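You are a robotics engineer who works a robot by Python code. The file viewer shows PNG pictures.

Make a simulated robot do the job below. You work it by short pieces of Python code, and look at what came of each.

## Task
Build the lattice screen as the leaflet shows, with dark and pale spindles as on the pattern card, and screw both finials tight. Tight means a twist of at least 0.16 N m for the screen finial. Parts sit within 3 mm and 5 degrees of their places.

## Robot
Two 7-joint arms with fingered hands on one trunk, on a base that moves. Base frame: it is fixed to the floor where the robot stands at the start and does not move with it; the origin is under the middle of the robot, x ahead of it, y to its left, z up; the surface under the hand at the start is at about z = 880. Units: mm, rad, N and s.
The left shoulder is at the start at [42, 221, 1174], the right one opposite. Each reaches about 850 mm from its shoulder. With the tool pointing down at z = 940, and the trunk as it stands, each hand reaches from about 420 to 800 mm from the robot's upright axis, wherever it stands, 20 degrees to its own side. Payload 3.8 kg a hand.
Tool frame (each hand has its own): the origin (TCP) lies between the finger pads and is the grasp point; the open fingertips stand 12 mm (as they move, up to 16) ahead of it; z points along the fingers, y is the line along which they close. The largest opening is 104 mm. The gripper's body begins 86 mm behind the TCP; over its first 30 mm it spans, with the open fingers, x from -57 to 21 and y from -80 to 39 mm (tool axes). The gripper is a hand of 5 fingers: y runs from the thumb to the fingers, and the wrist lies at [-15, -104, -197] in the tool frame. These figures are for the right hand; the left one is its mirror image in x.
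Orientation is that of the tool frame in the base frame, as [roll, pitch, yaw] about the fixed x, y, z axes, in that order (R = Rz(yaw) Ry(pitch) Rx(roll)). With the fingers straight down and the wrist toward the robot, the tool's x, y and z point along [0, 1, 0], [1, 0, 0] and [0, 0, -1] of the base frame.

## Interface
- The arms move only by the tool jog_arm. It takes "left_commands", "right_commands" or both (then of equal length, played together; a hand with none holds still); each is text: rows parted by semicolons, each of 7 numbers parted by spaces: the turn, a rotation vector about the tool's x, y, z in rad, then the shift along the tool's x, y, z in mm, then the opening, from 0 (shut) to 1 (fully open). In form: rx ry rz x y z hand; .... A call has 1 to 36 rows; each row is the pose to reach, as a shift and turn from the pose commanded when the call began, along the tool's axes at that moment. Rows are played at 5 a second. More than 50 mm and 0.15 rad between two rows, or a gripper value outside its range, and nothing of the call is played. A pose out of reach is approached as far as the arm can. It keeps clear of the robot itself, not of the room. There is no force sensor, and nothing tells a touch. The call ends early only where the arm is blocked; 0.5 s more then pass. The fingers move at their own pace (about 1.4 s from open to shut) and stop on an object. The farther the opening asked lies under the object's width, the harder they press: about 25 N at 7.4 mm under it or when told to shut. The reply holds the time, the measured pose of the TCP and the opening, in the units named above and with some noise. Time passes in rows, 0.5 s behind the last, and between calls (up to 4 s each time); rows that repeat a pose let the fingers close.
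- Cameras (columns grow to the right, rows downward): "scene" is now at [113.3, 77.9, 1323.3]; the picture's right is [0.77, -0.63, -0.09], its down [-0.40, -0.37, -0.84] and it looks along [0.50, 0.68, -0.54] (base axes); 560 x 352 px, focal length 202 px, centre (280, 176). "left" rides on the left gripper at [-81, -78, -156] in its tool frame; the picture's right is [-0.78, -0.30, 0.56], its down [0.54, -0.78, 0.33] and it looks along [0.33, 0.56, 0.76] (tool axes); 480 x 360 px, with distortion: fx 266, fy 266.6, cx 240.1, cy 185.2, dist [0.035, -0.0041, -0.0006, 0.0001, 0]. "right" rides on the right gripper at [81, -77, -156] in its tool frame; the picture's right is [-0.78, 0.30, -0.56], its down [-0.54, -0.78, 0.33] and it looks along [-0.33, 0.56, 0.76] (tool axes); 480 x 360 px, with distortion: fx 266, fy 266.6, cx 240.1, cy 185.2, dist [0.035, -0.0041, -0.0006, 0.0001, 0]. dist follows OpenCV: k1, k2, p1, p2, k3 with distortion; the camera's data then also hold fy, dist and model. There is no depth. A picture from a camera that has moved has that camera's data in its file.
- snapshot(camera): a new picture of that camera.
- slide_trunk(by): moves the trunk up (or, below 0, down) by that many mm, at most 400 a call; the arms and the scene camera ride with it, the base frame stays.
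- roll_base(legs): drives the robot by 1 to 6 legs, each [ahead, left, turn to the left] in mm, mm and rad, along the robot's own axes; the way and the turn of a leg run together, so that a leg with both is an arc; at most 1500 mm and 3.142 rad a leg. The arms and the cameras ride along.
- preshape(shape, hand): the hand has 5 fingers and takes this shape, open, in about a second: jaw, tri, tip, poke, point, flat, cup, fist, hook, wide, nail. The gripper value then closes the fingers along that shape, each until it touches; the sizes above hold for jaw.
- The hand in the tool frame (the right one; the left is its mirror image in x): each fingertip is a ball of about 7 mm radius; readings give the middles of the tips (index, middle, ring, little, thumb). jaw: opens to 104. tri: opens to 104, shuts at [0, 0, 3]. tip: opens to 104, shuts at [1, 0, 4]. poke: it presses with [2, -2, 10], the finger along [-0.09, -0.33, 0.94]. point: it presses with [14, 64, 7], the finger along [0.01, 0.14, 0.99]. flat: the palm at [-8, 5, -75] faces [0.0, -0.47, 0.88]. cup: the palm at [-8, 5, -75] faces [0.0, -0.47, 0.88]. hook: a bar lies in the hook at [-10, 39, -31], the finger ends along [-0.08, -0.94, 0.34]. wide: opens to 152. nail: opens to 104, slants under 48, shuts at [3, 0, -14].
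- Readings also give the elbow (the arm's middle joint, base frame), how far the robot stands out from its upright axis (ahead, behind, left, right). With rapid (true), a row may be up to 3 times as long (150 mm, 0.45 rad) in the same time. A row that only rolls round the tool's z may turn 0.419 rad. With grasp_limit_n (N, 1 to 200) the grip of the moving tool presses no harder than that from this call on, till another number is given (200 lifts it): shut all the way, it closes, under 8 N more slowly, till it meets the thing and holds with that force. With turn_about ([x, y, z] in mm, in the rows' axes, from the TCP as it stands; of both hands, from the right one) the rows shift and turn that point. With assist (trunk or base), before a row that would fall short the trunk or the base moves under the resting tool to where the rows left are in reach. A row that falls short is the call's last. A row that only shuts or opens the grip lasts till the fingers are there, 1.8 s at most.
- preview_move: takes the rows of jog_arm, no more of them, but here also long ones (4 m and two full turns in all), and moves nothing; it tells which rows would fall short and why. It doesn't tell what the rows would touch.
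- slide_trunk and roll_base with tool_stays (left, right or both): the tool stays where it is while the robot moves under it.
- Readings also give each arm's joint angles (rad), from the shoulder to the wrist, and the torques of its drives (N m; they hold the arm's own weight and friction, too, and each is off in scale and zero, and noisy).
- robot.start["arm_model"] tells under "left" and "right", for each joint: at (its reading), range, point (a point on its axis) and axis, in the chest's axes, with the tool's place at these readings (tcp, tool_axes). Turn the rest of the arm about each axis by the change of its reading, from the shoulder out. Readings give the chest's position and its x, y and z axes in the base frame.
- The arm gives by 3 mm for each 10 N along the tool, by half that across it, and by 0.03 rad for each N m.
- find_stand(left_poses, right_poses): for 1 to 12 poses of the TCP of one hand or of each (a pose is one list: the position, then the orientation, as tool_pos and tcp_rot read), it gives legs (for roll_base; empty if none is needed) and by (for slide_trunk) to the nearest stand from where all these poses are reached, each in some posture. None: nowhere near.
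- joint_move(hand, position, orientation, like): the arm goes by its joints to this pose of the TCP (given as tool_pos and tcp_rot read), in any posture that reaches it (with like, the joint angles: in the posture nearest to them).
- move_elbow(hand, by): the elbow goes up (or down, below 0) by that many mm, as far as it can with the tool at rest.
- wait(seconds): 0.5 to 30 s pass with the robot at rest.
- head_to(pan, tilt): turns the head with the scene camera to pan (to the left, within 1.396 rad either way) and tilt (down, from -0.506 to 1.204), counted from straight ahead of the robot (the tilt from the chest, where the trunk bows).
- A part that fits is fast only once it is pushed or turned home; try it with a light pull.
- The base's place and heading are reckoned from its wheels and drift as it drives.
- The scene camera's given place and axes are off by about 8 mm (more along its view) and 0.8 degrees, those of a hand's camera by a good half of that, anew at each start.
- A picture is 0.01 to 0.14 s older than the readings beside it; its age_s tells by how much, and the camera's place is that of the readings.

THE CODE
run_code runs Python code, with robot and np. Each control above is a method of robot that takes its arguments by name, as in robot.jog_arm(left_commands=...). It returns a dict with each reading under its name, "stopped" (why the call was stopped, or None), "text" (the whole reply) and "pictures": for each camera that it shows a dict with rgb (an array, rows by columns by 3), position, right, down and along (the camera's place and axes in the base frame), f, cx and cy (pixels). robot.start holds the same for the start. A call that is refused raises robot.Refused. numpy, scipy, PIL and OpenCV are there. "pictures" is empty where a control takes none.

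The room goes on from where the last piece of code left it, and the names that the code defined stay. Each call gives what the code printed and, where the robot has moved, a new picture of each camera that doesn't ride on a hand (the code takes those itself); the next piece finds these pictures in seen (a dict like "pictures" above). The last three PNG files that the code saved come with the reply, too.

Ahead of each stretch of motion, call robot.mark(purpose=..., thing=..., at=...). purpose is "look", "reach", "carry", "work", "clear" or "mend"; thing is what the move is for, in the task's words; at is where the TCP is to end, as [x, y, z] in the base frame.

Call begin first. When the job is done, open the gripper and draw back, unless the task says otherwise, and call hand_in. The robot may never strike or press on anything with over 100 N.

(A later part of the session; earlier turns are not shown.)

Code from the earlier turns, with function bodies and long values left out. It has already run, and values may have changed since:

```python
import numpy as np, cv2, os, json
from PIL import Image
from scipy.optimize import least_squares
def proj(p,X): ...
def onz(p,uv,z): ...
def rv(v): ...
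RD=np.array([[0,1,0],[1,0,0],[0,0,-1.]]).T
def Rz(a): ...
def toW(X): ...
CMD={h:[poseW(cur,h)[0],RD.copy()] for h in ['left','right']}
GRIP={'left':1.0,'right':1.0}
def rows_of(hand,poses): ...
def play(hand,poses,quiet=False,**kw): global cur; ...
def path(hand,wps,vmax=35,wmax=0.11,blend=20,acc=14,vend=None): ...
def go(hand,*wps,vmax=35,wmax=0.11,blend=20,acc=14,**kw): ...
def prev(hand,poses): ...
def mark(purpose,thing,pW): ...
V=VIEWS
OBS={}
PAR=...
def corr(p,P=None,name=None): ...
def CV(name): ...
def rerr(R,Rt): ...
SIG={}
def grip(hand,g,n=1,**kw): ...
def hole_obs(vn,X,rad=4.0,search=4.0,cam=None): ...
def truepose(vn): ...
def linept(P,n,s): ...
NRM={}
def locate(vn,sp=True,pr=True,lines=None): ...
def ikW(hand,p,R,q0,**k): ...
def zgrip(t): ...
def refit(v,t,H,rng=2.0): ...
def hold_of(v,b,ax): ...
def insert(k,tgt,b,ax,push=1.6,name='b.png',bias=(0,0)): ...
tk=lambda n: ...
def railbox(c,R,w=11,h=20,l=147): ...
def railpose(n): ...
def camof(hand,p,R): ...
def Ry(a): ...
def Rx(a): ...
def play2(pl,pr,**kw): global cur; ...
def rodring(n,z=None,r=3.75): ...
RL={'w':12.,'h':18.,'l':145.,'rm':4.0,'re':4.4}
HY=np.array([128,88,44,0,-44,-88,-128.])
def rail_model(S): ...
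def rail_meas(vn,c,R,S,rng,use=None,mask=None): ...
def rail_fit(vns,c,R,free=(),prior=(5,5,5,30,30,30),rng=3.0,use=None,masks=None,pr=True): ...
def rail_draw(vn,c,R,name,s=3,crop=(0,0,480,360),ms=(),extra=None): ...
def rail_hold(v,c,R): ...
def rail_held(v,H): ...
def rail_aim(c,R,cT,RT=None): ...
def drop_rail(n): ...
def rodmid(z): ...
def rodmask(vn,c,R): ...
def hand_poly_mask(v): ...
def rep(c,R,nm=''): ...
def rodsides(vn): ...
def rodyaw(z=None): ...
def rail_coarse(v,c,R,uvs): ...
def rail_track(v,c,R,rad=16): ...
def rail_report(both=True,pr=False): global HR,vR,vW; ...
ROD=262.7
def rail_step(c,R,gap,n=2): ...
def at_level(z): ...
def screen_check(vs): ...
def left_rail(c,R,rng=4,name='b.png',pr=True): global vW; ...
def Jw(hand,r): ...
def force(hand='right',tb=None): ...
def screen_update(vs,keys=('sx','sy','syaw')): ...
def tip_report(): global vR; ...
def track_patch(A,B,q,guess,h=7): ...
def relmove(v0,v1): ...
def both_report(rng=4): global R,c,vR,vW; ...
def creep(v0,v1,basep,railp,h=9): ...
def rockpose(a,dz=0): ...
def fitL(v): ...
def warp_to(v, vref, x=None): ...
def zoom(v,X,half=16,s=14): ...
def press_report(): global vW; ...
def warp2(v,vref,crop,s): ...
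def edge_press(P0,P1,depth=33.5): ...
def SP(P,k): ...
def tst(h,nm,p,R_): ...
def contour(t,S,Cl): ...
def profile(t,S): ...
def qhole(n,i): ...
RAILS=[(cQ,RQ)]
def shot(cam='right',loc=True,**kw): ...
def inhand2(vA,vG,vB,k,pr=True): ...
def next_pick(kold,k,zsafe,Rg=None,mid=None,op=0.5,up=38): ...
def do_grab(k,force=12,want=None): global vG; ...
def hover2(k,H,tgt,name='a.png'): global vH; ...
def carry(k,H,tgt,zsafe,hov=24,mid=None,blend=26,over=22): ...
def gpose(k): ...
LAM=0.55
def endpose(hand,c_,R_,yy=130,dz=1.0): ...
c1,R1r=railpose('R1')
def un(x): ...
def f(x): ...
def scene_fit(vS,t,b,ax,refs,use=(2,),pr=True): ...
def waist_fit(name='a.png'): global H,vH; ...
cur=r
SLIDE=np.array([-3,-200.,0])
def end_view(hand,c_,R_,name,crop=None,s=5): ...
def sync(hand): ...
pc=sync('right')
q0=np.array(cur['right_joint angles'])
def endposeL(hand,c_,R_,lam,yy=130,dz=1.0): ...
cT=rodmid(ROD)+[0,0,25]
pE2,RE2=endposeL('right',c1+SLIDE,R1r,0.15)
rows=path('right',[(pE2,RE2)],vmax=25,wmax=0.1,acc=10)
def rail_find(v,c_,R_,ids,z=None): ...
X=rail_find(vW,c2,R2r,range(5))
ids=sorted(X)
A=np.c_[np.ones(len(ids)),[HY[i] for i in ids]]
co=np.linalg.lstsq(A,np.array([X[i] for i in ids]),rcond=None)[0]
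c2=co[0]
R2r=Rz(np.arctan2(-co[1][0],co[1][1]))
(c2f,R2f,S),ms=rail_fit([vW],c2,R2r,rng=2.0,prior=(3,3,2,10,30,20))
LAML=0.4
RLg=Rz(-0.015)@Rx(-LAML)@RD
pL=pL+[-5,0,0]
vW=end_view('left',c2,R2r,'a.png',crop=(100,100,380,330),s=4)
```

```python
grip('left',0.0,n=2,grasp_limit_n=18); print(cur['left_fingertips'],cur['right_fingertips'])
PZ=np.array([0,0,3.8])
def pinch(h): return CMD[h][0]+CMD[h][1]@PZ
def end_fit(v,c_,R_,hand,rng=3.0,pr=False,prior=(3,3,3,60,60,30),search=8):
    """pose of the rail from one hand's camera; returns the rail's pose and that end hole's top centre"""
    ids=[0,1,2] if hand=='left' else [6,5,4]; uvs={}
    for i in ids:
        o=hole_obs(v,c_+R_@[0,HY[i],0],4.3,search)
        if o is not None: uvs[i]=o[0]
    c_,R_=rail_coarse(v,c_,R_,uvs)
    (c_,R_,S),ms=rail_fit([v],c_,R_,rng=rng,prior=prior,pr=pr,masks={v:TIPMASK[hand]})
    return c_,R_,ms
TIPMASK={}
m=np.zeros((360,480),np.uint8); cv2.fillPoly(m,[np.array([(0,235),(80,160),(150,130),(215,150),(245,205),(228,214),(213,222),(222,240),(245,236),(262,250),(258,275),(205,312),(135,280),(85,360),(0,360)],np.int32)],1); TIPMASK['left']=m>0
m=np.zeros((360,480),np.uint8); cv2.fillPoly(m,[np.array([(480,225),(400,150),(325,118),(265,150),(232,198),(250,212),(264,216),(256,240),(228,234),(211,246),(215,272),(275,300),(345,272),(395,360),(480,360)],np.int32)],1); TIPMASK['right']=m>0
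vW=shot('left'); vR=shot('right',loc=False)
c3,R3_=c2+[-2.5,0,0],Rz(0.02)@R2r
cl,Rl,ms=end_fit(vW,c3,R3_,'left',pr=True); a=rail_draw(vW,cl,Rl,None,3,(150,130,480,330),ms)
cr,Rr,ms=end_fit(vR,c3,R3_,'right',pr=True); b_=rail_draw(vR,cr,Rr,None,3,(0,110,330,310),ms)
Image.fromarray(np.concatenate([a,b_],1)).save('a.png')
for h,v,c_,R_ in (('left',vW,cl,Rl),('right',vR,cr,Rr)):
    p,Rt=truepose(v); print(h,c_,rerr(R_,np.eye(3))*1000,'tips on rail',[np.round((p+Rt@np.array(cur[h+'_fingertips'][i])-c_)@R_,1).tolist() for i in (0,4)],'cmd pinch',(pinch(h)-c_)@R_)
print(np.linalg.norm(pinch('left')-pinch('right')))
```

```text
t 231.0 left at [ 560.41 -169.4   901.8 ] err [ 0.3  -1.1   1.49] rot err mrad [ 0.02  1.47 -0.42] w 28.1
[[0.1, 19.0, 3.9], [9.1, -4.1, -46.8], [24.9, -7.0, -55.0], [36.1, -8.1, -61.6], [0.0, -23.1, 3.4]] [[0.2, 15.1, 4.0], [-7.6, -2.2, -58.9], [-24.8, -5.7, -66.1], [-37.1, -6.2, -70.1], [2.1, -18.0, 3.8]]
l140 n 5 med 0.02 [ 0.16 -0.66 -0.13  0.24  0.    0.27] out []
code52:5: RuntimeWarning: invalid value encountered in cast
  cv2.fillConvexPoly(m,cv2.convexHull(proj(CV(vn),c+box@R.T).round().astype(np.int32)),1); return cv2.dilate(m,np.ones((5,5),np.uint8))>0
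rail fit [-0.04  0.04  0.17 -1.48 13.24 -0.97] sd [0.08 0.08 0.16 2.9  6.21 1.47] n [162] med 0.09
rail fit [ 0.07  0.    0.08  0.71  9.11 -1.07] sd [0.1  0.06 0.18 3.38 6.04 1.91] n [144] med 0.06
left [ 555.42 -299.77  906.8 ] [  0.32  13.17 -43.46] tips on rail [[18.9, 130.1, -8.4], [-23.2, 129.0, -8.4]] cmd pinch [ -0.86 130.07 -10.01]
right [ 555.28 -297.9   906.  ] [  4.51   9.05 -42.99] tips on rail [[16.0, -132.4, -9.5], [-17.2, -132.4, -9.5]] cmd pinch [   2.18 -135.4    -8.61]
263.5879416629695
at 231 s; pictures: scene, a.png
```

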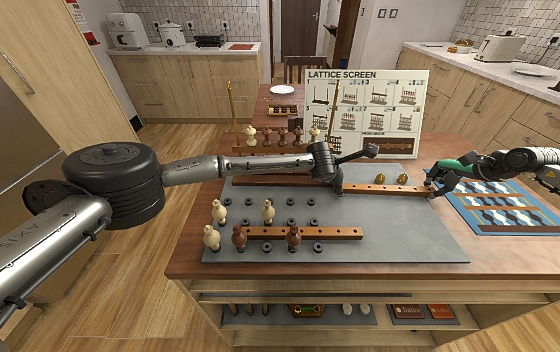

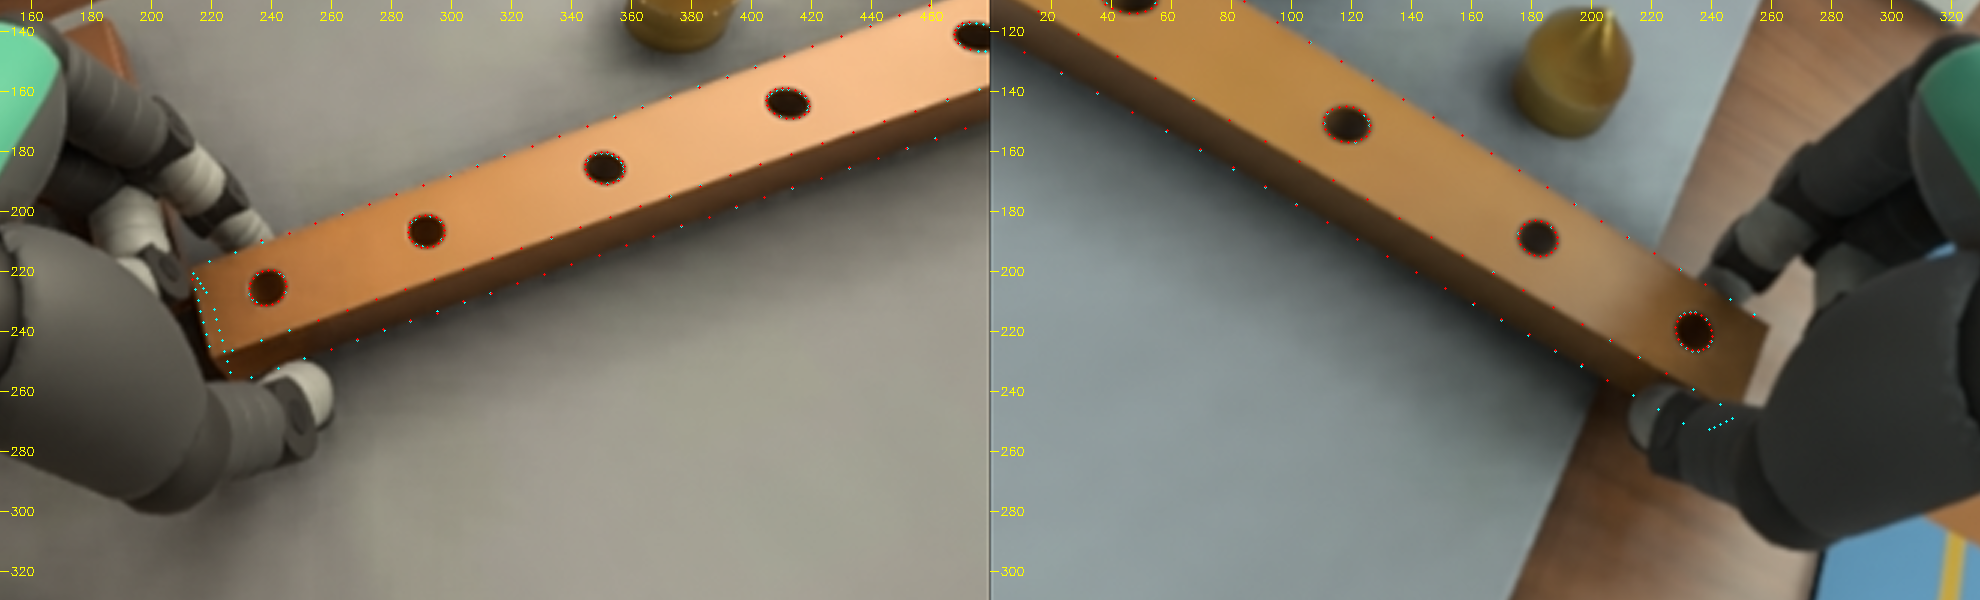

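```python
def two_hand_rows(wps,lam1=LAM,yaw1=None,dist1=None,vmax=32,acc=8,blend=30,hold=0):
    """wps: (midpoint between the pinches, progress 0..1); yaw and leans go to their ends with the progress"""
    pl,pr=pinch('left'),pinch('right'); d=pl-pr; d0=np.linalg.norm(d[:2]); y0=np.arctan2(-d[0],d[1]); dist1=d0 if dist1 is None else dist1
    yaw1=rerr(rodyaw(),np.eye(3))[2] if yaw1 is None else yaw1
    R1={'left':Rz(yaw1)@Rx(-lam1)@RD,'right':Rz(yaw1)@Rx(lam1)@RD}
    CMD['mid']=[(pl+pr)/2,np.eye(3)]; GRIP['mid']=0.
    mid=path('mid',[(np.array(p,float),None,g) for p,g in wps],vmax=vmax,acc=acc,blend=blend); out={'left':[],'right':[]}
    for p,_,g in [(CMD['mid'][0],None,0.)]*hold+mid:
        for h,s in (('left',1),('right',-1)):
            Rt=rv(rerr(R1[h],CMD[h][1])*g)@CMD[h][1]
            out[h].append((p+Rz(y0+(yaw1-y0)*g)@[0,s*(d0+(dist1-d0)*g)/2,s*d[2]/2*(1-g)]-Rt@PZ,Rt,0.))
    return out['left'],out['right']
m0=(pinch('left')+pinch('right'))/2
mT=rodmid(ROD)+rodyaw()@[0.6,-1.4,0]+[0,0,8+10.5]
rl,rr=two_hand_rows([(m0+[-6,0,30],0.0),(m0+[-30,40,120],0.15),((535,-40,1200),0.8),((575,mT[1],1222),1.0),(mT+[-8,0,16],1.0),(mT,1.0)],dist1=263.0,hold=3)
print(len(rl),mT)
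t=robot.preview_move(left_commands=rows_of('left',rl),right_commands=rows_of('right',rr))['text']; print(t[:400])
for a_,b_ in zip(rl,rr): print(np.round(a_[0]),np.round(b_[0]))
```

```text
24 [ 624.8     0.84 1197.11]
every row is in reach
left fingertips at the last pose, as now bent (base frame): [[456.0, 737.0, 1197.0], [425.0, 764.0, 1236.0], [417.0, 780.0, 1234.0], [413.0, 792.0, 1234.0], [415.0, 726.0, 1198.0]]
right fingertips at the last pose, as now bent (base frame): [[522.0, 482.0, 1196.0], [516.0, 440.0, 1246.0], [518.0, 421.0, 1243.0], [520.0, 409.0, 1241.0], [489.0, 475.0, 1198.0]]
[ 560. -168.  900.] [ 552. -434.  901.]
[ 560. -168.  900.] [ 552. -434.  901.]
[ 560. -168.  900.] [ 552. -434.  901.]
[ 559. -168.  905.] [ 551. -434.  905.]
[ 557. -168.  917.] [ 548. -434.  918.]
[ 552. -165.  937.] [ 544. -431.  937.]
[ 545. -154.  962.] [ 537. -420.  962.]
[ 538. -142.  990.] [ 530. -407.  990.]
[ 532. -127. 1016.] [ 524. -393. 1016.]
[ 530. -106. 1038.] [ 523. -372. 1039.]
[ 531.  -82. 1058.] [ 525. -348. 1059.]
[ 532.  -58. 1079.] [ 526. -324. 1079.]
[ 532.  -33. 1099.] [ 527. -300. 1099.]
[ 533.   -9. 1119.] [ 528. -275. 1119.]
[ 534.   15. 1139.] [ 530. -251. 1139.]
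[ 535.   39. 1159.] [ 531. -227. 1159.]
[ 535.   64. 1179.] [ 532. -203. 1179.]
[ 539.   87. 1198.] [ 536. -179. 1198.]
[ 552.  110. 1212.] [ 550. -157. 1212.]
[ 573.  129. 1222.] [ 572. -138. 1222.]
[ 598.  134. 1220.] [ 597. -133. 1220.]
[ 616.  134. 1214.] [ 616. -133. 1214.]
[ 623.  134. 1205.] [ 622. -133. 1205.]
[ 625.  134. 1200.] [ 624. -133. 1200.]
at 231 s; pictures: scene
```

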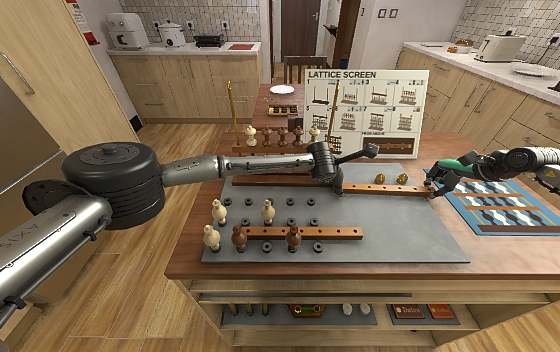

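```python
mark('carry','rail',rr[-1][0]-[0,0,130])
play2(rl,rr)
cH=rodmid(ROD)+[0,0,28]; RH=rodyaw()
vW=shot('left',loc=False); vR=shot('right',loc=False)
cl,Rl,ms=end_fit(vW,cH,RH,'left',pr=True,search=10); a=rail_draw(vW,cl,Rl,'a.png',2.5,(0,0,480,360),ms,extra=rodsides(vW))
cr,Rr,ms=end_fit(vR,cH,RH,'right',pr=True,search=10); b_=rail_draw(vR,cr,Rr,'b.png',2.5,(0,0,480,360),ms,extra=rodsides(vR))
rep(cl,Rl,'left'); rep(cr,Rr,'right'); print(cur['left_fingertips'],cur['right_fingertips'])
```

```text
t 236.5 left at [ 626.63  133.22 1199.2 ] err [ 1.39 -1.11 -1.15] rot [ 2.   -0.52 -5.21] w 14.1
t 236.5 right at [ 624.23 -133.16 1198.9 ] err [-0.13 -0.52 -1.45] rot [-1.   -3.92  2.09] w 15.8
rail fit [ 0.27 -0.16 -0.4  -1.38 20.09 -0.78] sd [0.09 0.11 0.18 2.38 4.86 1.23] n [184] med 0.09
rail fit [ 0.1   0.17 -0.43 -4.08 35.92 -0.18] sd [0.1  0.14 0.19 2.75 7.78 1.51] n [151] med 0.08
left left hole-rod [-1.2  -1.52  5.52] right [-0.76 -1.71  6.96] tilt mrad [20.1   5.59] bottom over base 268.9
right left hole-rod [-0.66  1.03  5.31] right [0.99 0.84 5.89] tilt mrad [35.91  2.37] bottom over base 268.3
[[-1.1, 14.4, 4.7], [7.7, -2.2, -59.4], [24.8, -4.2, -66.2], [36.9, -4.9, -70.9], [-1.2, -18.9, 3.4]] [[-0.4, 15.8, 5.2], [-7.6, -2.2, -58.9], [-24.8, -5.7, -66.1], [-37.1, -6.2, -70.1], [-0.1, -18.5, 2.7]]
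at 236 s; pictures: scene, a.png, b.png
```

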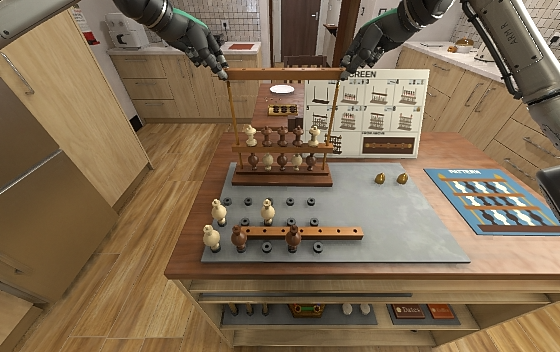

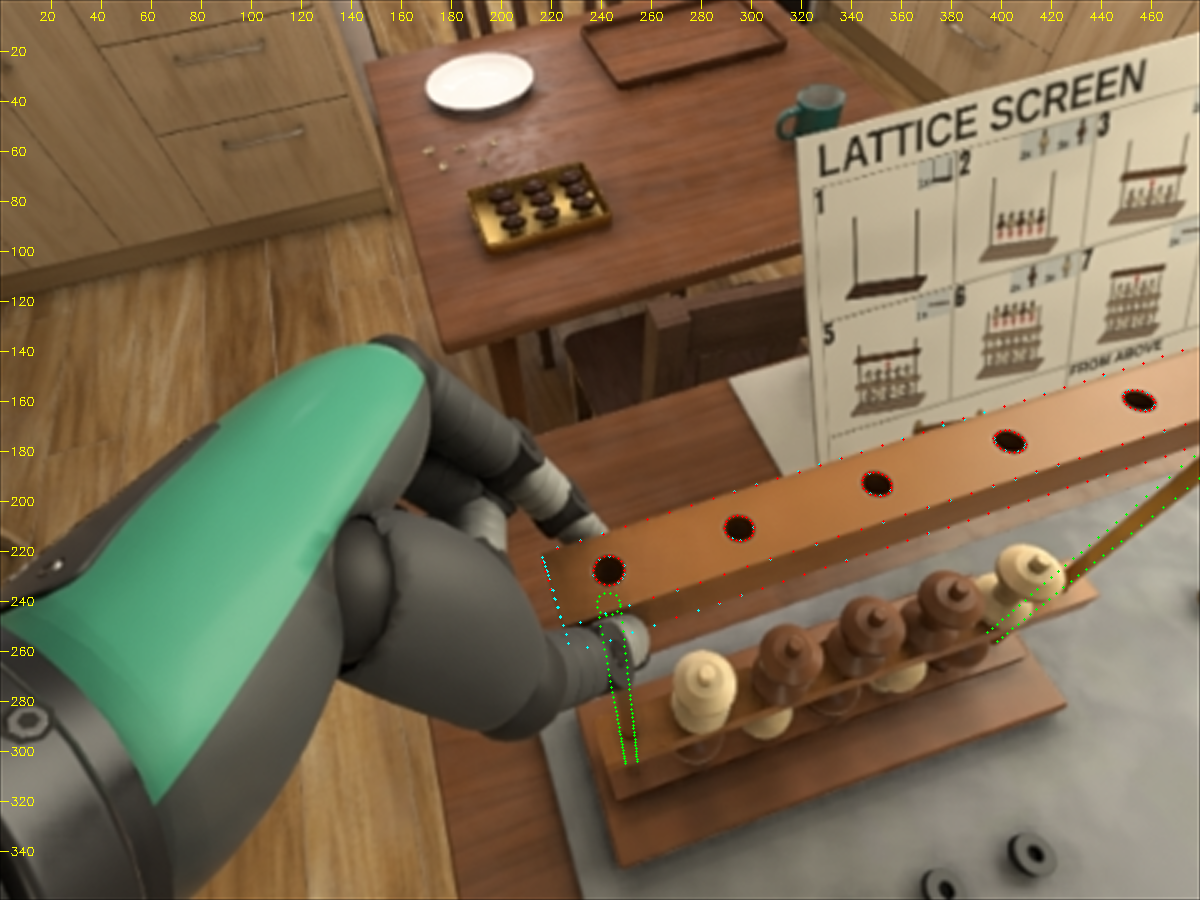

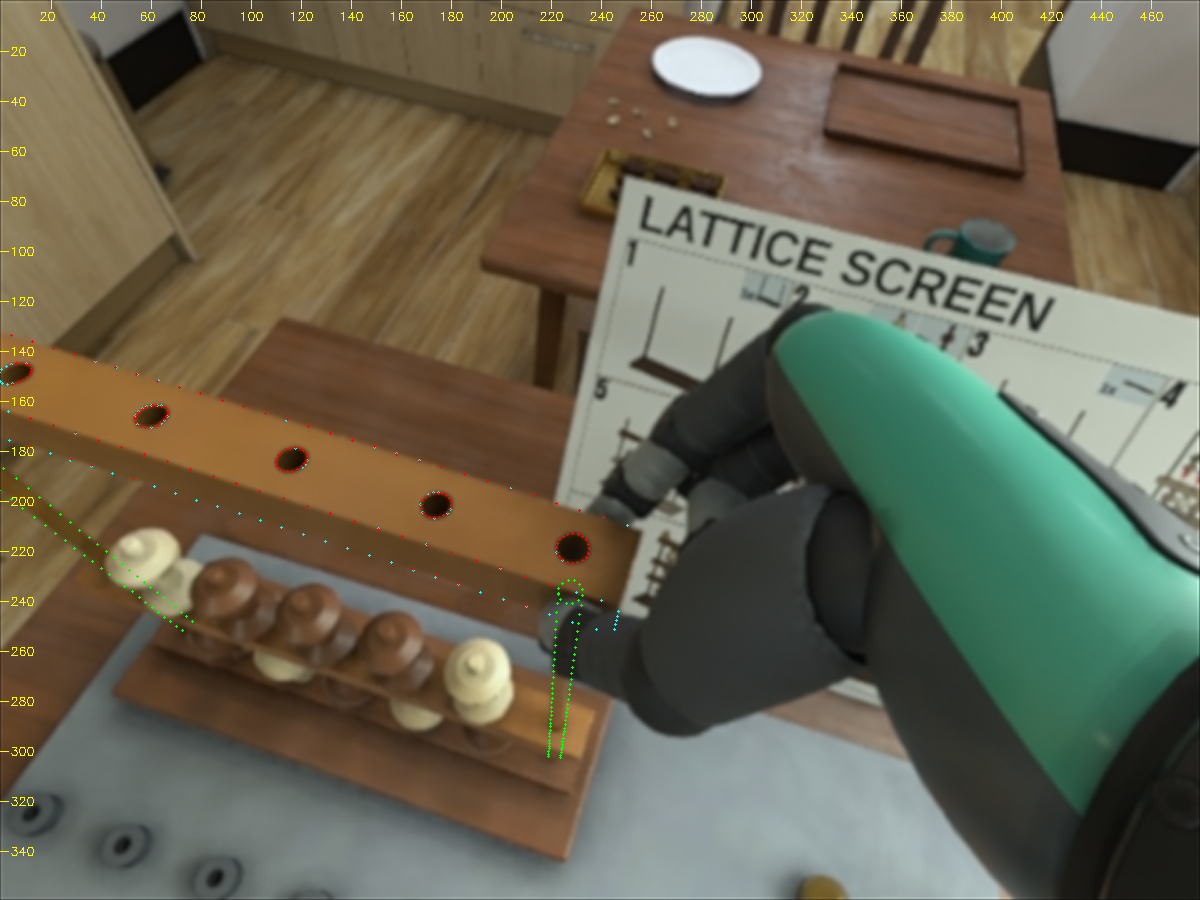

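```python
def add_edge_marks(): pass
def joint_fit(vs,c_,R_,rng=2.0,pr=True):
    """cameras of vs (by their marks) and the held rail, together"""
    x=np.r_[np.concatenate([[PAR['%s/%d'%(v,i)] for i in range(6)] for v in vs]),np.zeros(6)]
    byv={v:[(k,uv) for (w,k),uv in OBS.items() if w==v] for v in vs}
    SG={v:np.array([SIG.get((v,k),0.12) for k,uv in byv[v]]) for v in vs}
    PJ={v:np.array([np.array([NRM[(v,k)],[0,0]]) if k[0]=='L' else np.eye(2) for k,uv in byv[v]]) for v in vs}
    UV={v:np.array([uv for k,uv in byv[v]]) for v in vs}; XX={v:np.array([SP(PAR,k) for k,uv in byv[v]]) for v in vs}
    Pm=rail_model(RL)[0]
    def un(x):
        P=dict(PAR)
        for j,v in enumerate(vs):
            for i in range(6): P['%s/%d'%(v,i)]=x[6*j+i]
        return P,c_+x[-6:-3],rv(x[-3:]/1e3)@R_
    for it in range(2):
        P,cc,RR_=un(x); PAR.update({k:P[k] for k in P if k.split('/')[0] in vs})
        ms=[rail_meas(v,cc,RR_,RL,rng if it==0 else 1.5,None,TIPMASK[V[v]['cam']]) for v in vs]
        def f(x):
            P,cc,RR_=un(x); out=[]
            for j,(v,m) in enumerate(zip(vs,ms)):
                cam=corr(V[v],P,v)
                r=(np.einsum('nij,nj->ni',PJ[v],proj(cam,XX[v])-UV[v])/SG[v][:,None]).ravel(); out.append(np.sign(r)*np.sqrt(4*np.log1p(r*r/4)))
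                r=((proj(cam,cc+Pm[m['idx']]@RR_.T)-m['tgt'])*m['n']).sum(1); out.append(np.sign(r)*np.sqrt(0.0625*np.log1p(r*r/0.0625))*m['w']/0.4)
                out.append(x[6*j:6*j+6]/np.array([2.5,2.5,2.5,1,1,1]))
            return np.concatenate(out+[x[-6:]/np.array([5,5,5,50,50,30])])
        s=least_squares(f,x+1e-6); x=s.x
    P,cc,RR_=un(x); PAR.update({k:P[k] for k in P if k.split('/')[0] in vs})
    sd=np.sqrt(np.diag(np.linalg.inv(s.jac.T@s.jac)))
    if pr: print('joint cams',x[:-6].round(1),'rail sd',sd[-6:].round(2))
    return cc,RR_,ms
def locate2(v,c_,R_):
    h=V[v]['cam']; m=TIPMASK[h]|rodmask(v,c_,R_)
    for cq,Rq in RAILS: m=m|rodmask(v,cq,Rq)
    V[v]['extra_mask']=m; w=V[v]['w']; V[v]['w']=30
    locate(v,sp=False,lines=['SF','ML','MB','DL','DR']); V[v]['w']=w
    print('   ',[k for (w_,k) in OBS if w_==v])
locate2(vW,cl,Rl); locate2(vR,cr,Rr)
cl,Rl,ms=end_fit(vW,cl,Rl,'left',search=3); cr,Rr,ms=end_fit(vR,cr,Rr,'right',search=3); rep(cl,Rl,'left'); rep(cr,Rr,'right')
cj,Rj,ms=joint_fit([vW,vR],(cl+cr)/2,rv(rerr(Rl,Rr)/2)@Rr); rep(cj,Rj,'joint')
a=rail_draw(vW,cj,Rj,'a.png',4,(200,140,480,360),ms,extra=np.vstack([rodsides(vW)]+[SP(PAR,k) for (w,k) in OBS if w==vW]))
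vS=shot('scene',loc=False); rail_draw(vS,cj,Rj,'b.png',12,(210,55,365,110),extra=rodsides(vS));
```

```text
l142 n 17 med 0.09 [ 1.07  0.21  2.3   0.35  0.58 -0.46] out []
    ['hC0', 'L:SF:-130', 'L:SF:-104', 'L:SF:-52', 'L:SF:-26', 'L:SF:26', 'L:SF:52', 'L:ML:0', 'L:MB:-340', 'L:MB:-60', 'L:MB:0', 'L:MB:60', 'L:DR:135', 'L:DR:147', 'L:DR:159', 'L:DR:171', 'L:DR:183']
r143 n 20 med 0.11 [-1.03  0.04 -1.67 -0.79  0.13 -0.49] out []
    ['hC3', 'hC4', 'L:SF:-130', 'L:SF:-104', 'L:SF:-78', 'L:SF:-52', 'L:SF:26', 'L:SF:78', 'L:SF:104', 'L:SF:130', 'L:ML:-40', 'L:ML:0', 'L:MB:-340', 'L:MB:0', 'L:MB:60', 'L:MB:120', 'L:MB:170', 'L:DL:135', 'L:DL:147', 'L:DL:159']
left left hole-rod [-0.86 -0.56  5.02] right [ 0.17 -0.75  6.19] tilt mrad [20.47  4.6 ] bottom over base 268.3
right left hole-rod [-1.    0.84  4.53] right [0.2  0.65 5.39] tilt mrad [36.73  3.42] bottom over base 267.6
joint cams [-0.5  0.2  1.7  0.5  1.4 -0.8 -0.3 -0.6 -1.9 -1.1 -0.6 -0.1] rail sd [0.21 0.33 0.32 1.97 4.44 1.06]
joint left hole-rod [-1.01  0.06  5.08] right [ 0.03 -0.13  6.2 ] tilt mrad [26.27  4.41] bottom over base 268.3
at 236 s; pictures: a.png, b.png
```

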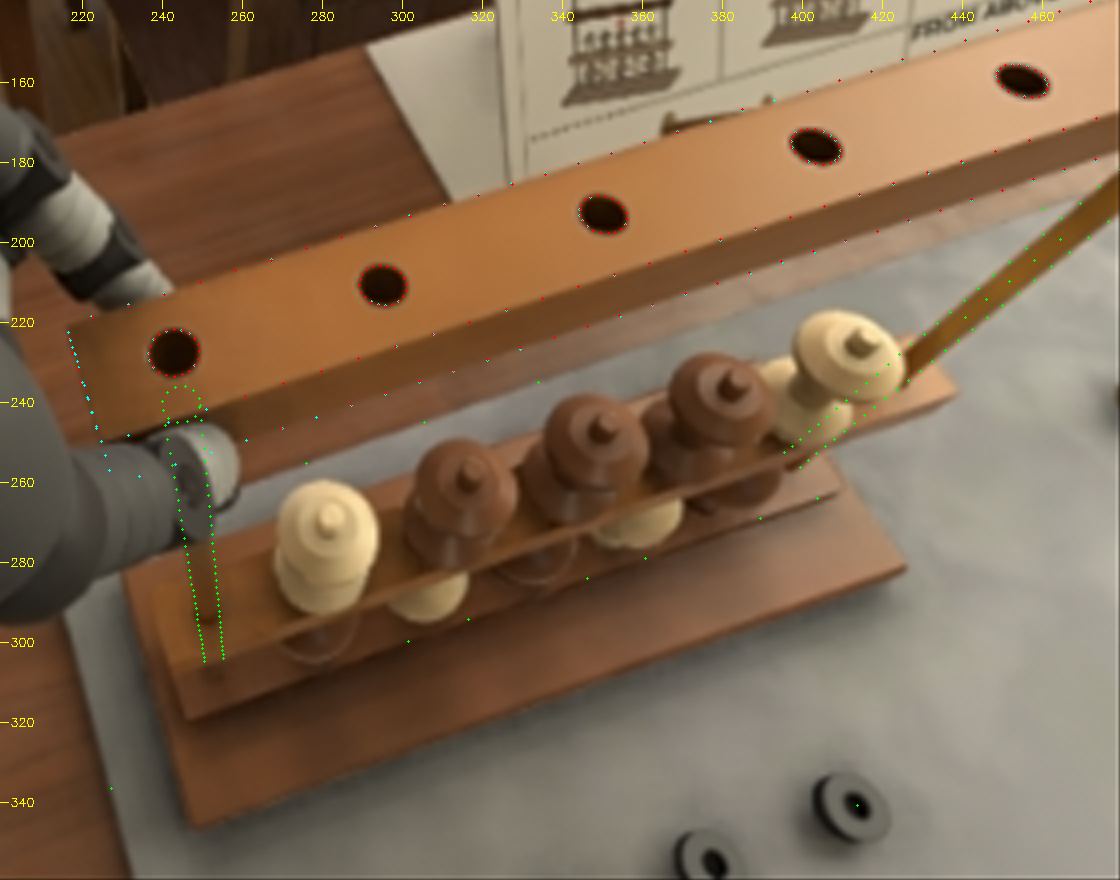

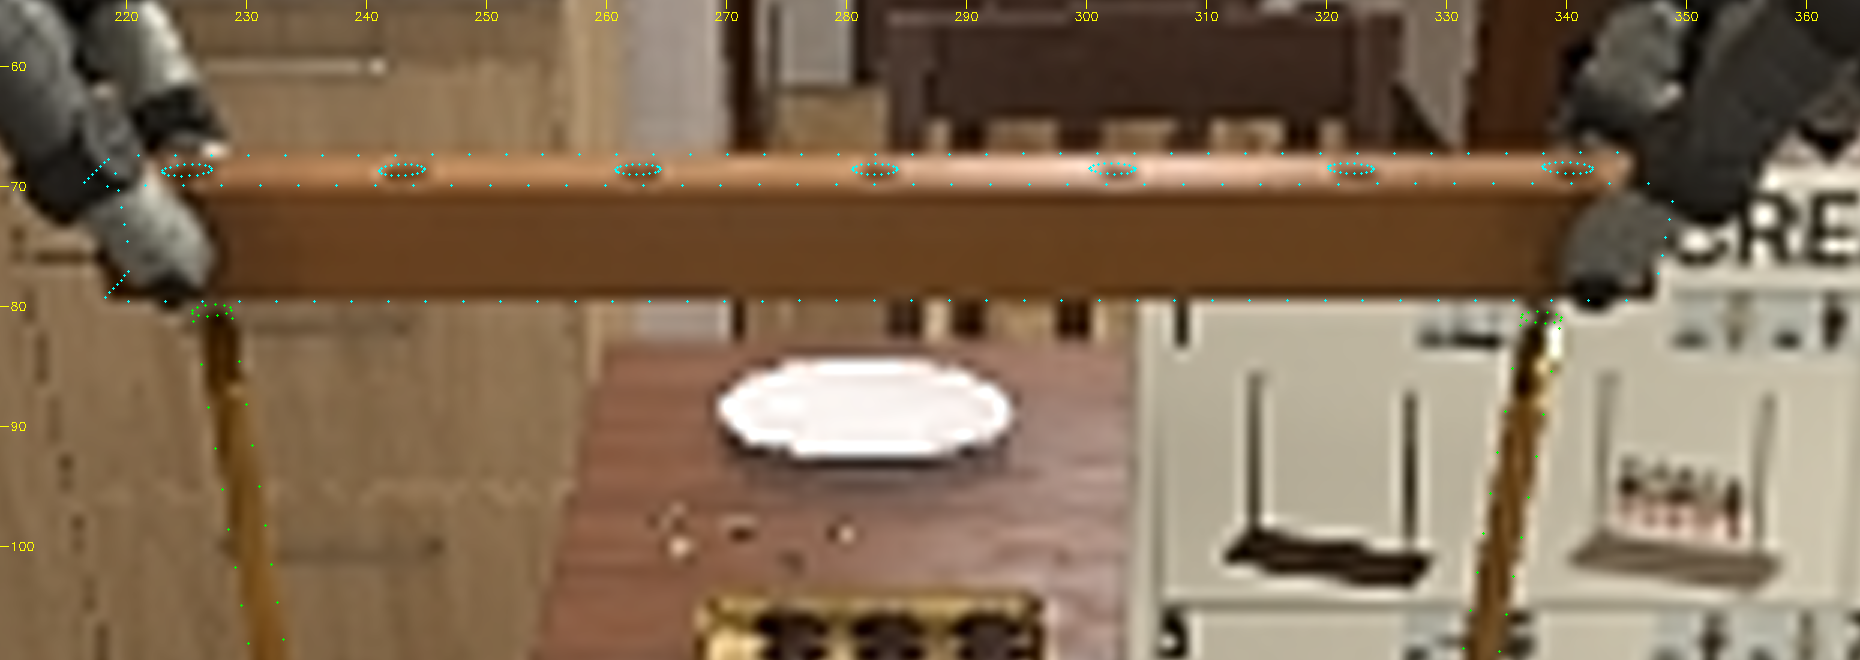

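```python
def ends(c_,R_):
    out={}
    for h,n,y in (('left','DL',128),('right','DR',-128)):
        X=c_+R_@[0,y,-RL['h']]; z=X[2]-PAR['sz']; e=X-linept(PAR,n,min(z,ROD)); e[2]=z; out[h]=e
    return out
def two_step(c_,R_,zs,roll=True,gain=1.0):
    """bring both hole mouths onto the rods, then to the heights zs (rail bottom over the strip)"""
    E=ends(c_,R_); a=-R_[0,2] if roll else 0.; ey=(E['left'][1]+E['right'][1])/2; rows={}
    for h in ('left','right'):
        Rt=Ry(a)@CMD[h][1]; p=pinch(h)+gain*np.array([-E[h][0]+a*10,-ey,0]); rows[h]=[(p+[0,0,z-E[h][2]]-Rt@PZ,Rt,0.) for z in zs]
    play2(rows['left'],rows['right'])
def two_report(c_,R_,dz=0,draw=True):
    global vW,vR
    c_=c_+[0,0,dz]; vW=shot('left',loc=False); vR=shot('right',loc=False)
    locate2(vW,c_,R_); locate2(vR,c_,R_)
    cl,Rl,ms=end_fit(vW,c_,R_,'left',search=6); cr,Rr,ms=end_fit(vR,c_,R_,'right',search=6); rep(cl,Rl,'left '); rep(cr,Rr,'right')
    cj,Rj,ms=joint_fit([vW,vR],(cl+cr)/2,rv(rerr(Rl,Rr)/2)@Rr); rep(cj,Rj,'joint')
    if draw:
        a=rail_draw(vW,cj,Rj,None,3,(180,130,480,350),ms,extra=rodsides(vW)); b_=rail_draw(vR,cj,Rj,None,3,(0,130,300,350),ms,extra=rodsides(vR))
        Image.fromarray(np.concatenate([a,b_],1)).save('a.png')
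    return cj,Rj
def locate2(v,c_,R_):
    h=V[v]['cam']; m=TIPMASK[h]|rodmask(v,c_,R_)
    for cq,Rq in RAILS: m=m|rodmask(v,cq,Rq)
    V[v]['extra_mask']=m; w=V[v]['w']; V[v]['w']=30
    locate(v,sp=False,lines=['SF','ML','MB','DL','DR'],pr=False); V[v]['w']=w
two_step(cj,Rj,[ROD+3.5,ROD+1.8])
cj,Rj=two_report(cj,rodyaw(),-4)
```

```text
t 237.4 left at [ 626.8   134.93 1196.9 ] err [ 0.9   0.57 -0.17] rot [ 2.65 -2.44 -2.96] w 14.2
t 237.4 right at [ 623.94 -132.36 1196.2 ] err [-0.04  0.26  0.25] rot [ 0.13 -0.67  1.97] w 16.2
left  left hole-rod [ 0.02 -0.3   2.07] right [ 0.14 -0.49  1.96] tilt mrad [-1.95 -0.41] bottom over base 264.7
right left hole-rod [-0.25  0.61  2.2 ] right [0.11 0.42 1.05] tilt mrad [ 1.96 -4.49] bottom over base 264.3
joint cams [-0.7 -0.4  1.   0.2  0.5 -0.6 -1.3  1.3 -0.9 -0.6 -0.2 -0.3] rail sd [0.22 0.34 0.32 1.97 4.23 1.12]
joint left hole-rod [-0.17  0.09  2.43] right [ 0.03 -0.1   1.92] tilt mrad [-0.6  -2.01] bottom over base 264.9
at 237 s; pictures: scene, a.png
```

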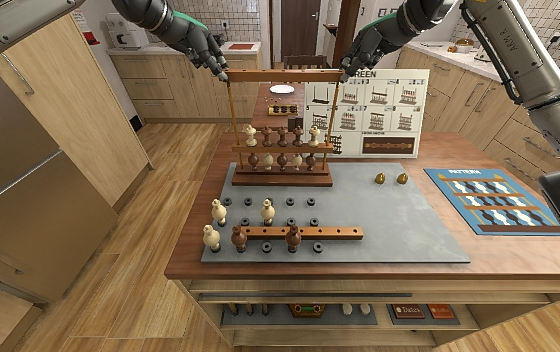

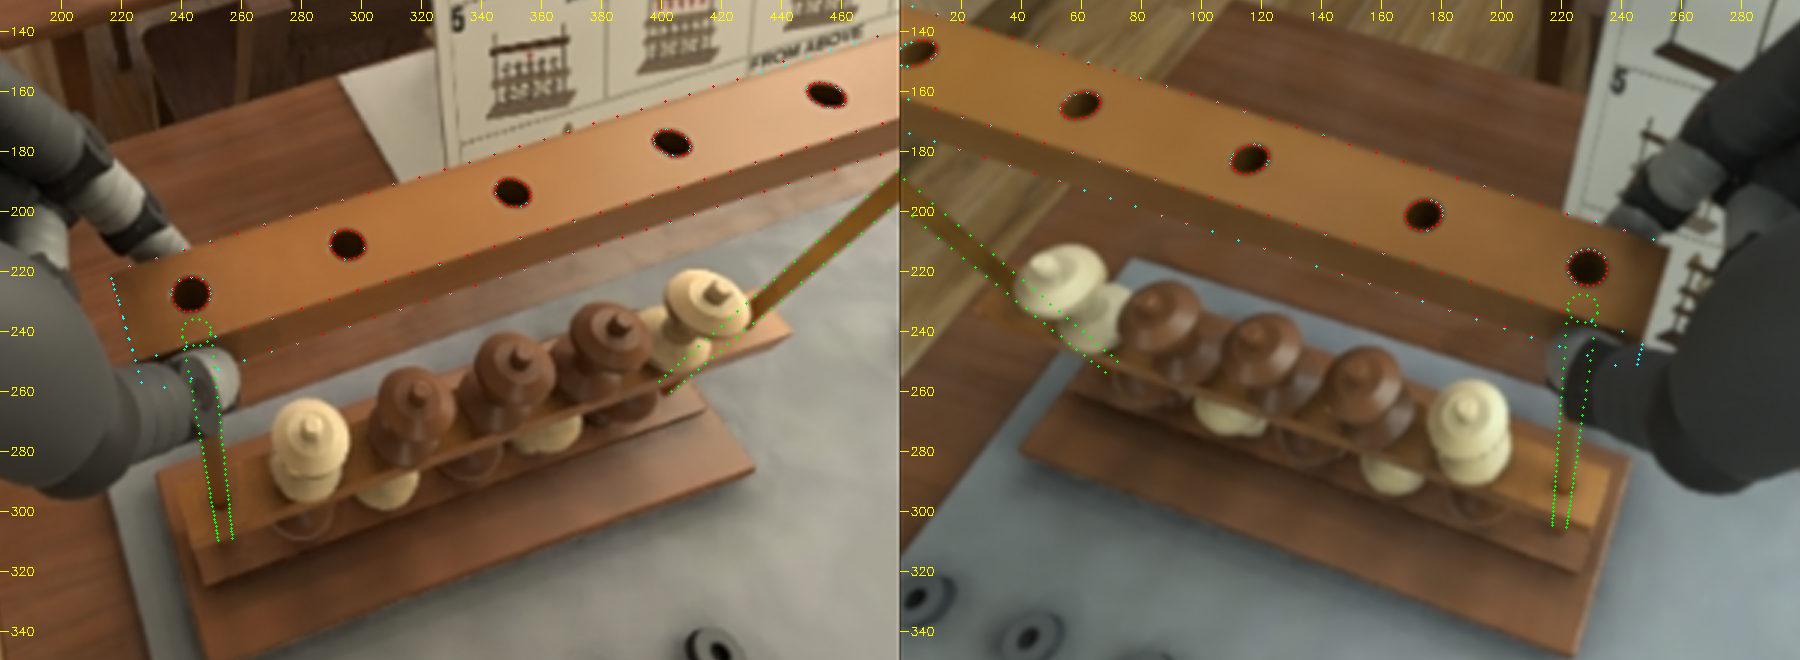

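```python
TBASE=np.array(cur['right_joint torques']); TBL=np.array(cur['left_joint torques'])
two_step(cj,Rj,[ROD+0.5,ROD-1.5,ROD-4],roll=False,gain=0.7)
print(force('left',TBL),force('right'))
cj,Rj=two_report(cj,rodyaw(),-5)
```

```text
t 238.8 left at [ 627.28  134.07 1189.4 ] err [ 1.27 -0.29 -1.24] rot [ 1.74  1.85 -3.57] w 14.2
t 238.8 right at [ 623.82 -132.43 1189.2 ] err [-0.15  0.18 -0.83] rot [-1.9   1.86  3.54] w 16.2
[-2.32  0.73  0.58] [0.44 1.12 0.37]
left  left hole-rod [ 0.59 -0.66  0.  ] right [-0.25 -0.84  0.  ] tilt mrad [-0.74  1.78] bottom over base 258.7
right left hole-rod [0.18 0.88 0.  ] right [-0.35  0.69  0.  ] tilt mrad [ 8.74 -1.04] bottom over base 258.3
joint cams [ 0.2  2.4  1.4  0.4  1.4 -0.7 -0.7 -0.7 -1.9  0.3 -0.8 -0.4] rail sd [0.24 0.34 0.31 1.98 4.34 1.14]
joint left hole-rod [0.3  0.03 0.  ] right [-0.34 -0.16  0.  ] tilt mrad [2.65 0.37] bottom over base 259.0
at 239 s; pictures: scene, a.png
```

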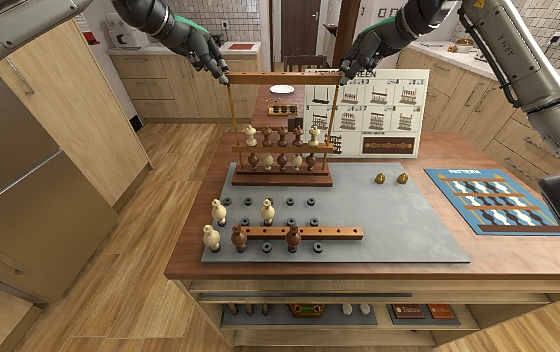

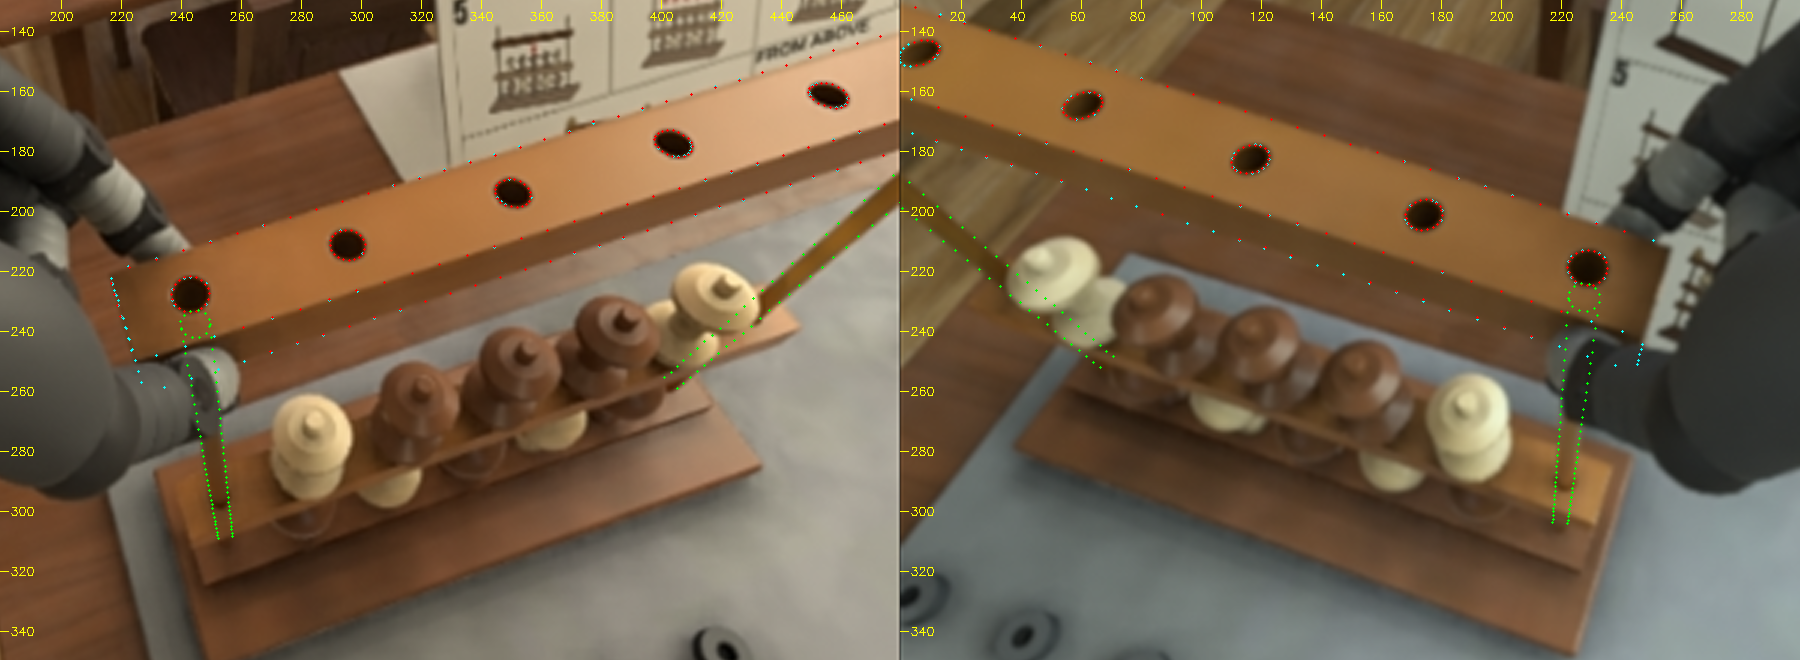

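```python
two_step(cj,Rj,[256,251,245,238,230,221,213,207,204],roll=False,gain=0.6)
print(force('left',TBL),force('right'))
cj,Rj=two_report(cj,rodyaw(),-55)
```

```text
t 241.1 left at [ 626.1   135.03 1135.4 ] err [ 0.26  0.63 -0.31] rot [ 1.71  0.14 -5.53] w 14.6
t 241.1 right at [ 624.78 -132.69 1133.8 ] err [ 0.61 -0.12 -1.21] rot [-0.89  1.02  2.02] w 16.9
[-0.14  1.33 -0.17] [-1.35  0.03 -0.23]
left  left hole-rod [ 0.03 -0.29  0.  ] right [ 0.76 -0.33  0.  ] tilt mrad [ -8.6  -34.02] bottom over base 207.7
right left hole-rod [-0.13  1.56  0.  ] right [0.68 1.52 0.  ] tilt mrad [  0.31 -34.26] bottom over base 207.7
joint cams [-0.1 -0.3 -0.6  0.3  1.5 -0.1  0.2  0.9 -1.2 -0.3 -1.5  0.1] rail sd [0.31 0.34 0.31 2.04 4.18 1.17]
joint left hole-rod [-0.09  0.59  0.  ] right [0.66 0.55 0.  ] tilt mrad [ -6.5  -34.18] bottom over base 208.3
at 241 s; pictures: scene, a.png
```

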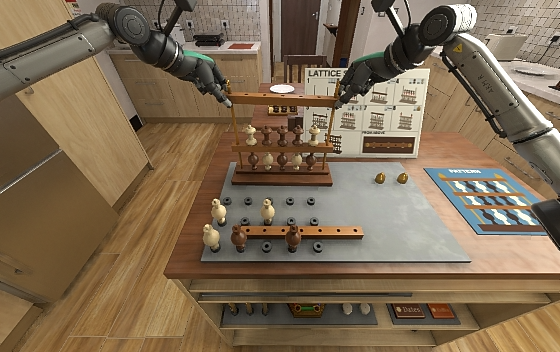

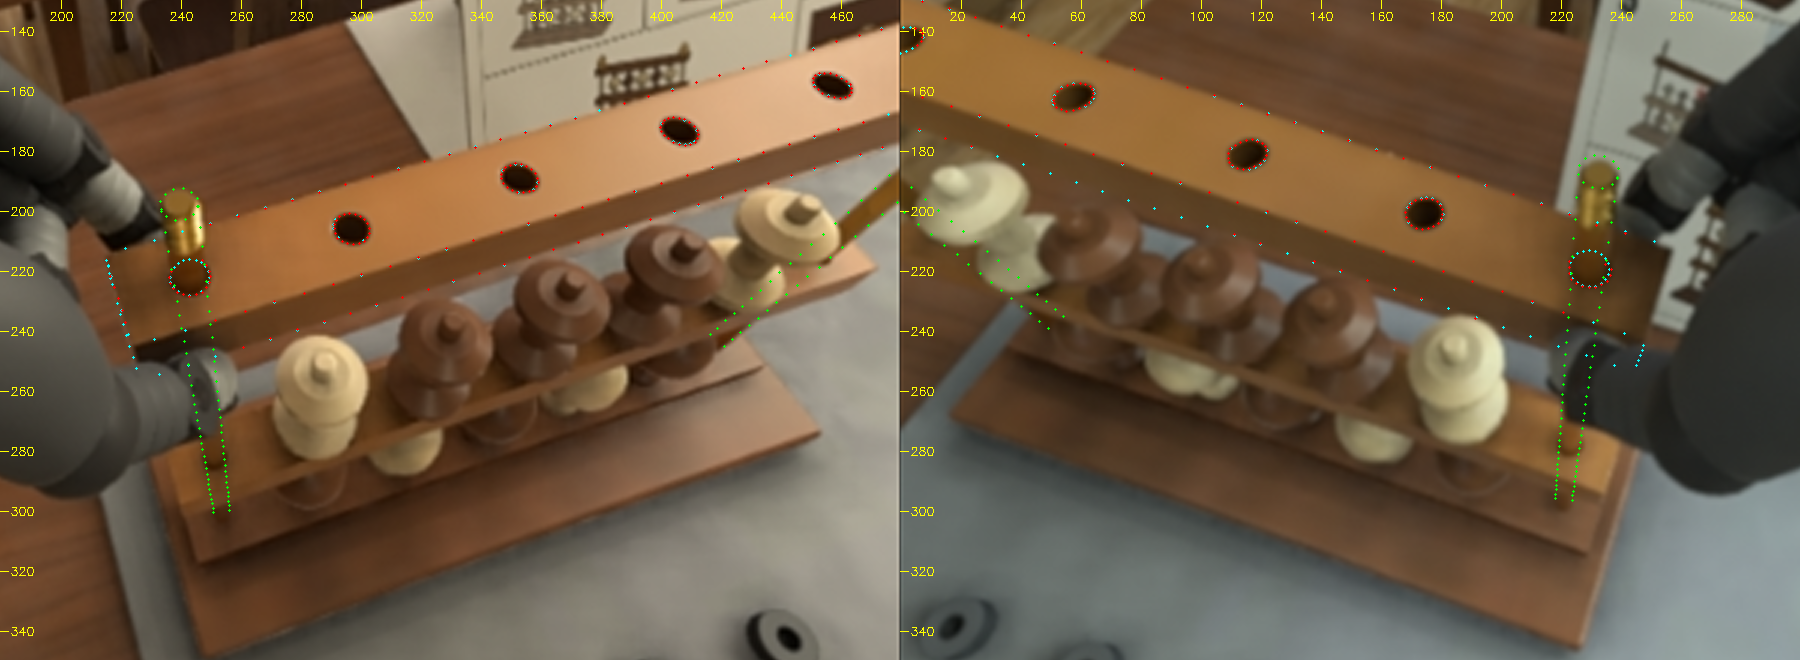

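```python
E=ends(cj,Rj); print(E)
rows={}
for h,zs in (('left',[208,202.5,197,191,185,180,177]),('right',[203,200,196,191,185,180,177])):
    ey=(E['left'][1]+E['right'][1])/2-0.35
    p=pinch(h)+0.7*np.array([-E[h][0],-ey,0]); Rt=CMD[h][1]; rows[h]=[(p+[0,0,z-E[h][2]]-Rt@PZ,Rt,0.) for z in zs]
play2(rows['left'],rows['right'])
print(force('left',TBL),force('right'))
cj,Rj=two_report(cj,rodyaw(),177-208.3)
```

```text
{'left': array([ -0.09,   0.59, 212.64]), 'right': array([  0.66,   0.55, 203.89])}
t 242.7 left at [ 625.88  134.98 1099.1 ] err [-0.02  0.74 -0.97] rot [ 1.71  0.14 -4.53] w 14.2
t 242.7 right at [ 624.93 -132.53 1108.3 ] err [1.23 0.2  0.19] rot [-2.9   1.85  3.54] w 16.1
[-2.04  0.14 -0.06] [-3.45 -0.52  0.44]
left  left hole-rod [-0.11 -0.45  0.  ] right [-0.11 -0.63  0.  ] tilt mrad [ 5.12 -0.99] bottom over base 176.5
right left hole-rod [-0.45  2.77  0.  ] right [0.38 2.59 0.  ] tilt mrad [-0.08 -6.28] bottom over base 176.7
joint cams [-0.1 -0.   0.2  0.   0.8 -0.4 -2.   0.1 -2.  -0.1 -2.   0.2] rail sd [0.29 0.39 0.39 2.23 4.06 1.31]
joint left hole-rod [-0.33  0.1   0.  ] right [ 0.   -0.08  0.  ] tilt mrad [ 3.39 -1.7 ] bottom over base 176.7
at 243 s; pictures: scene, a.png
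```

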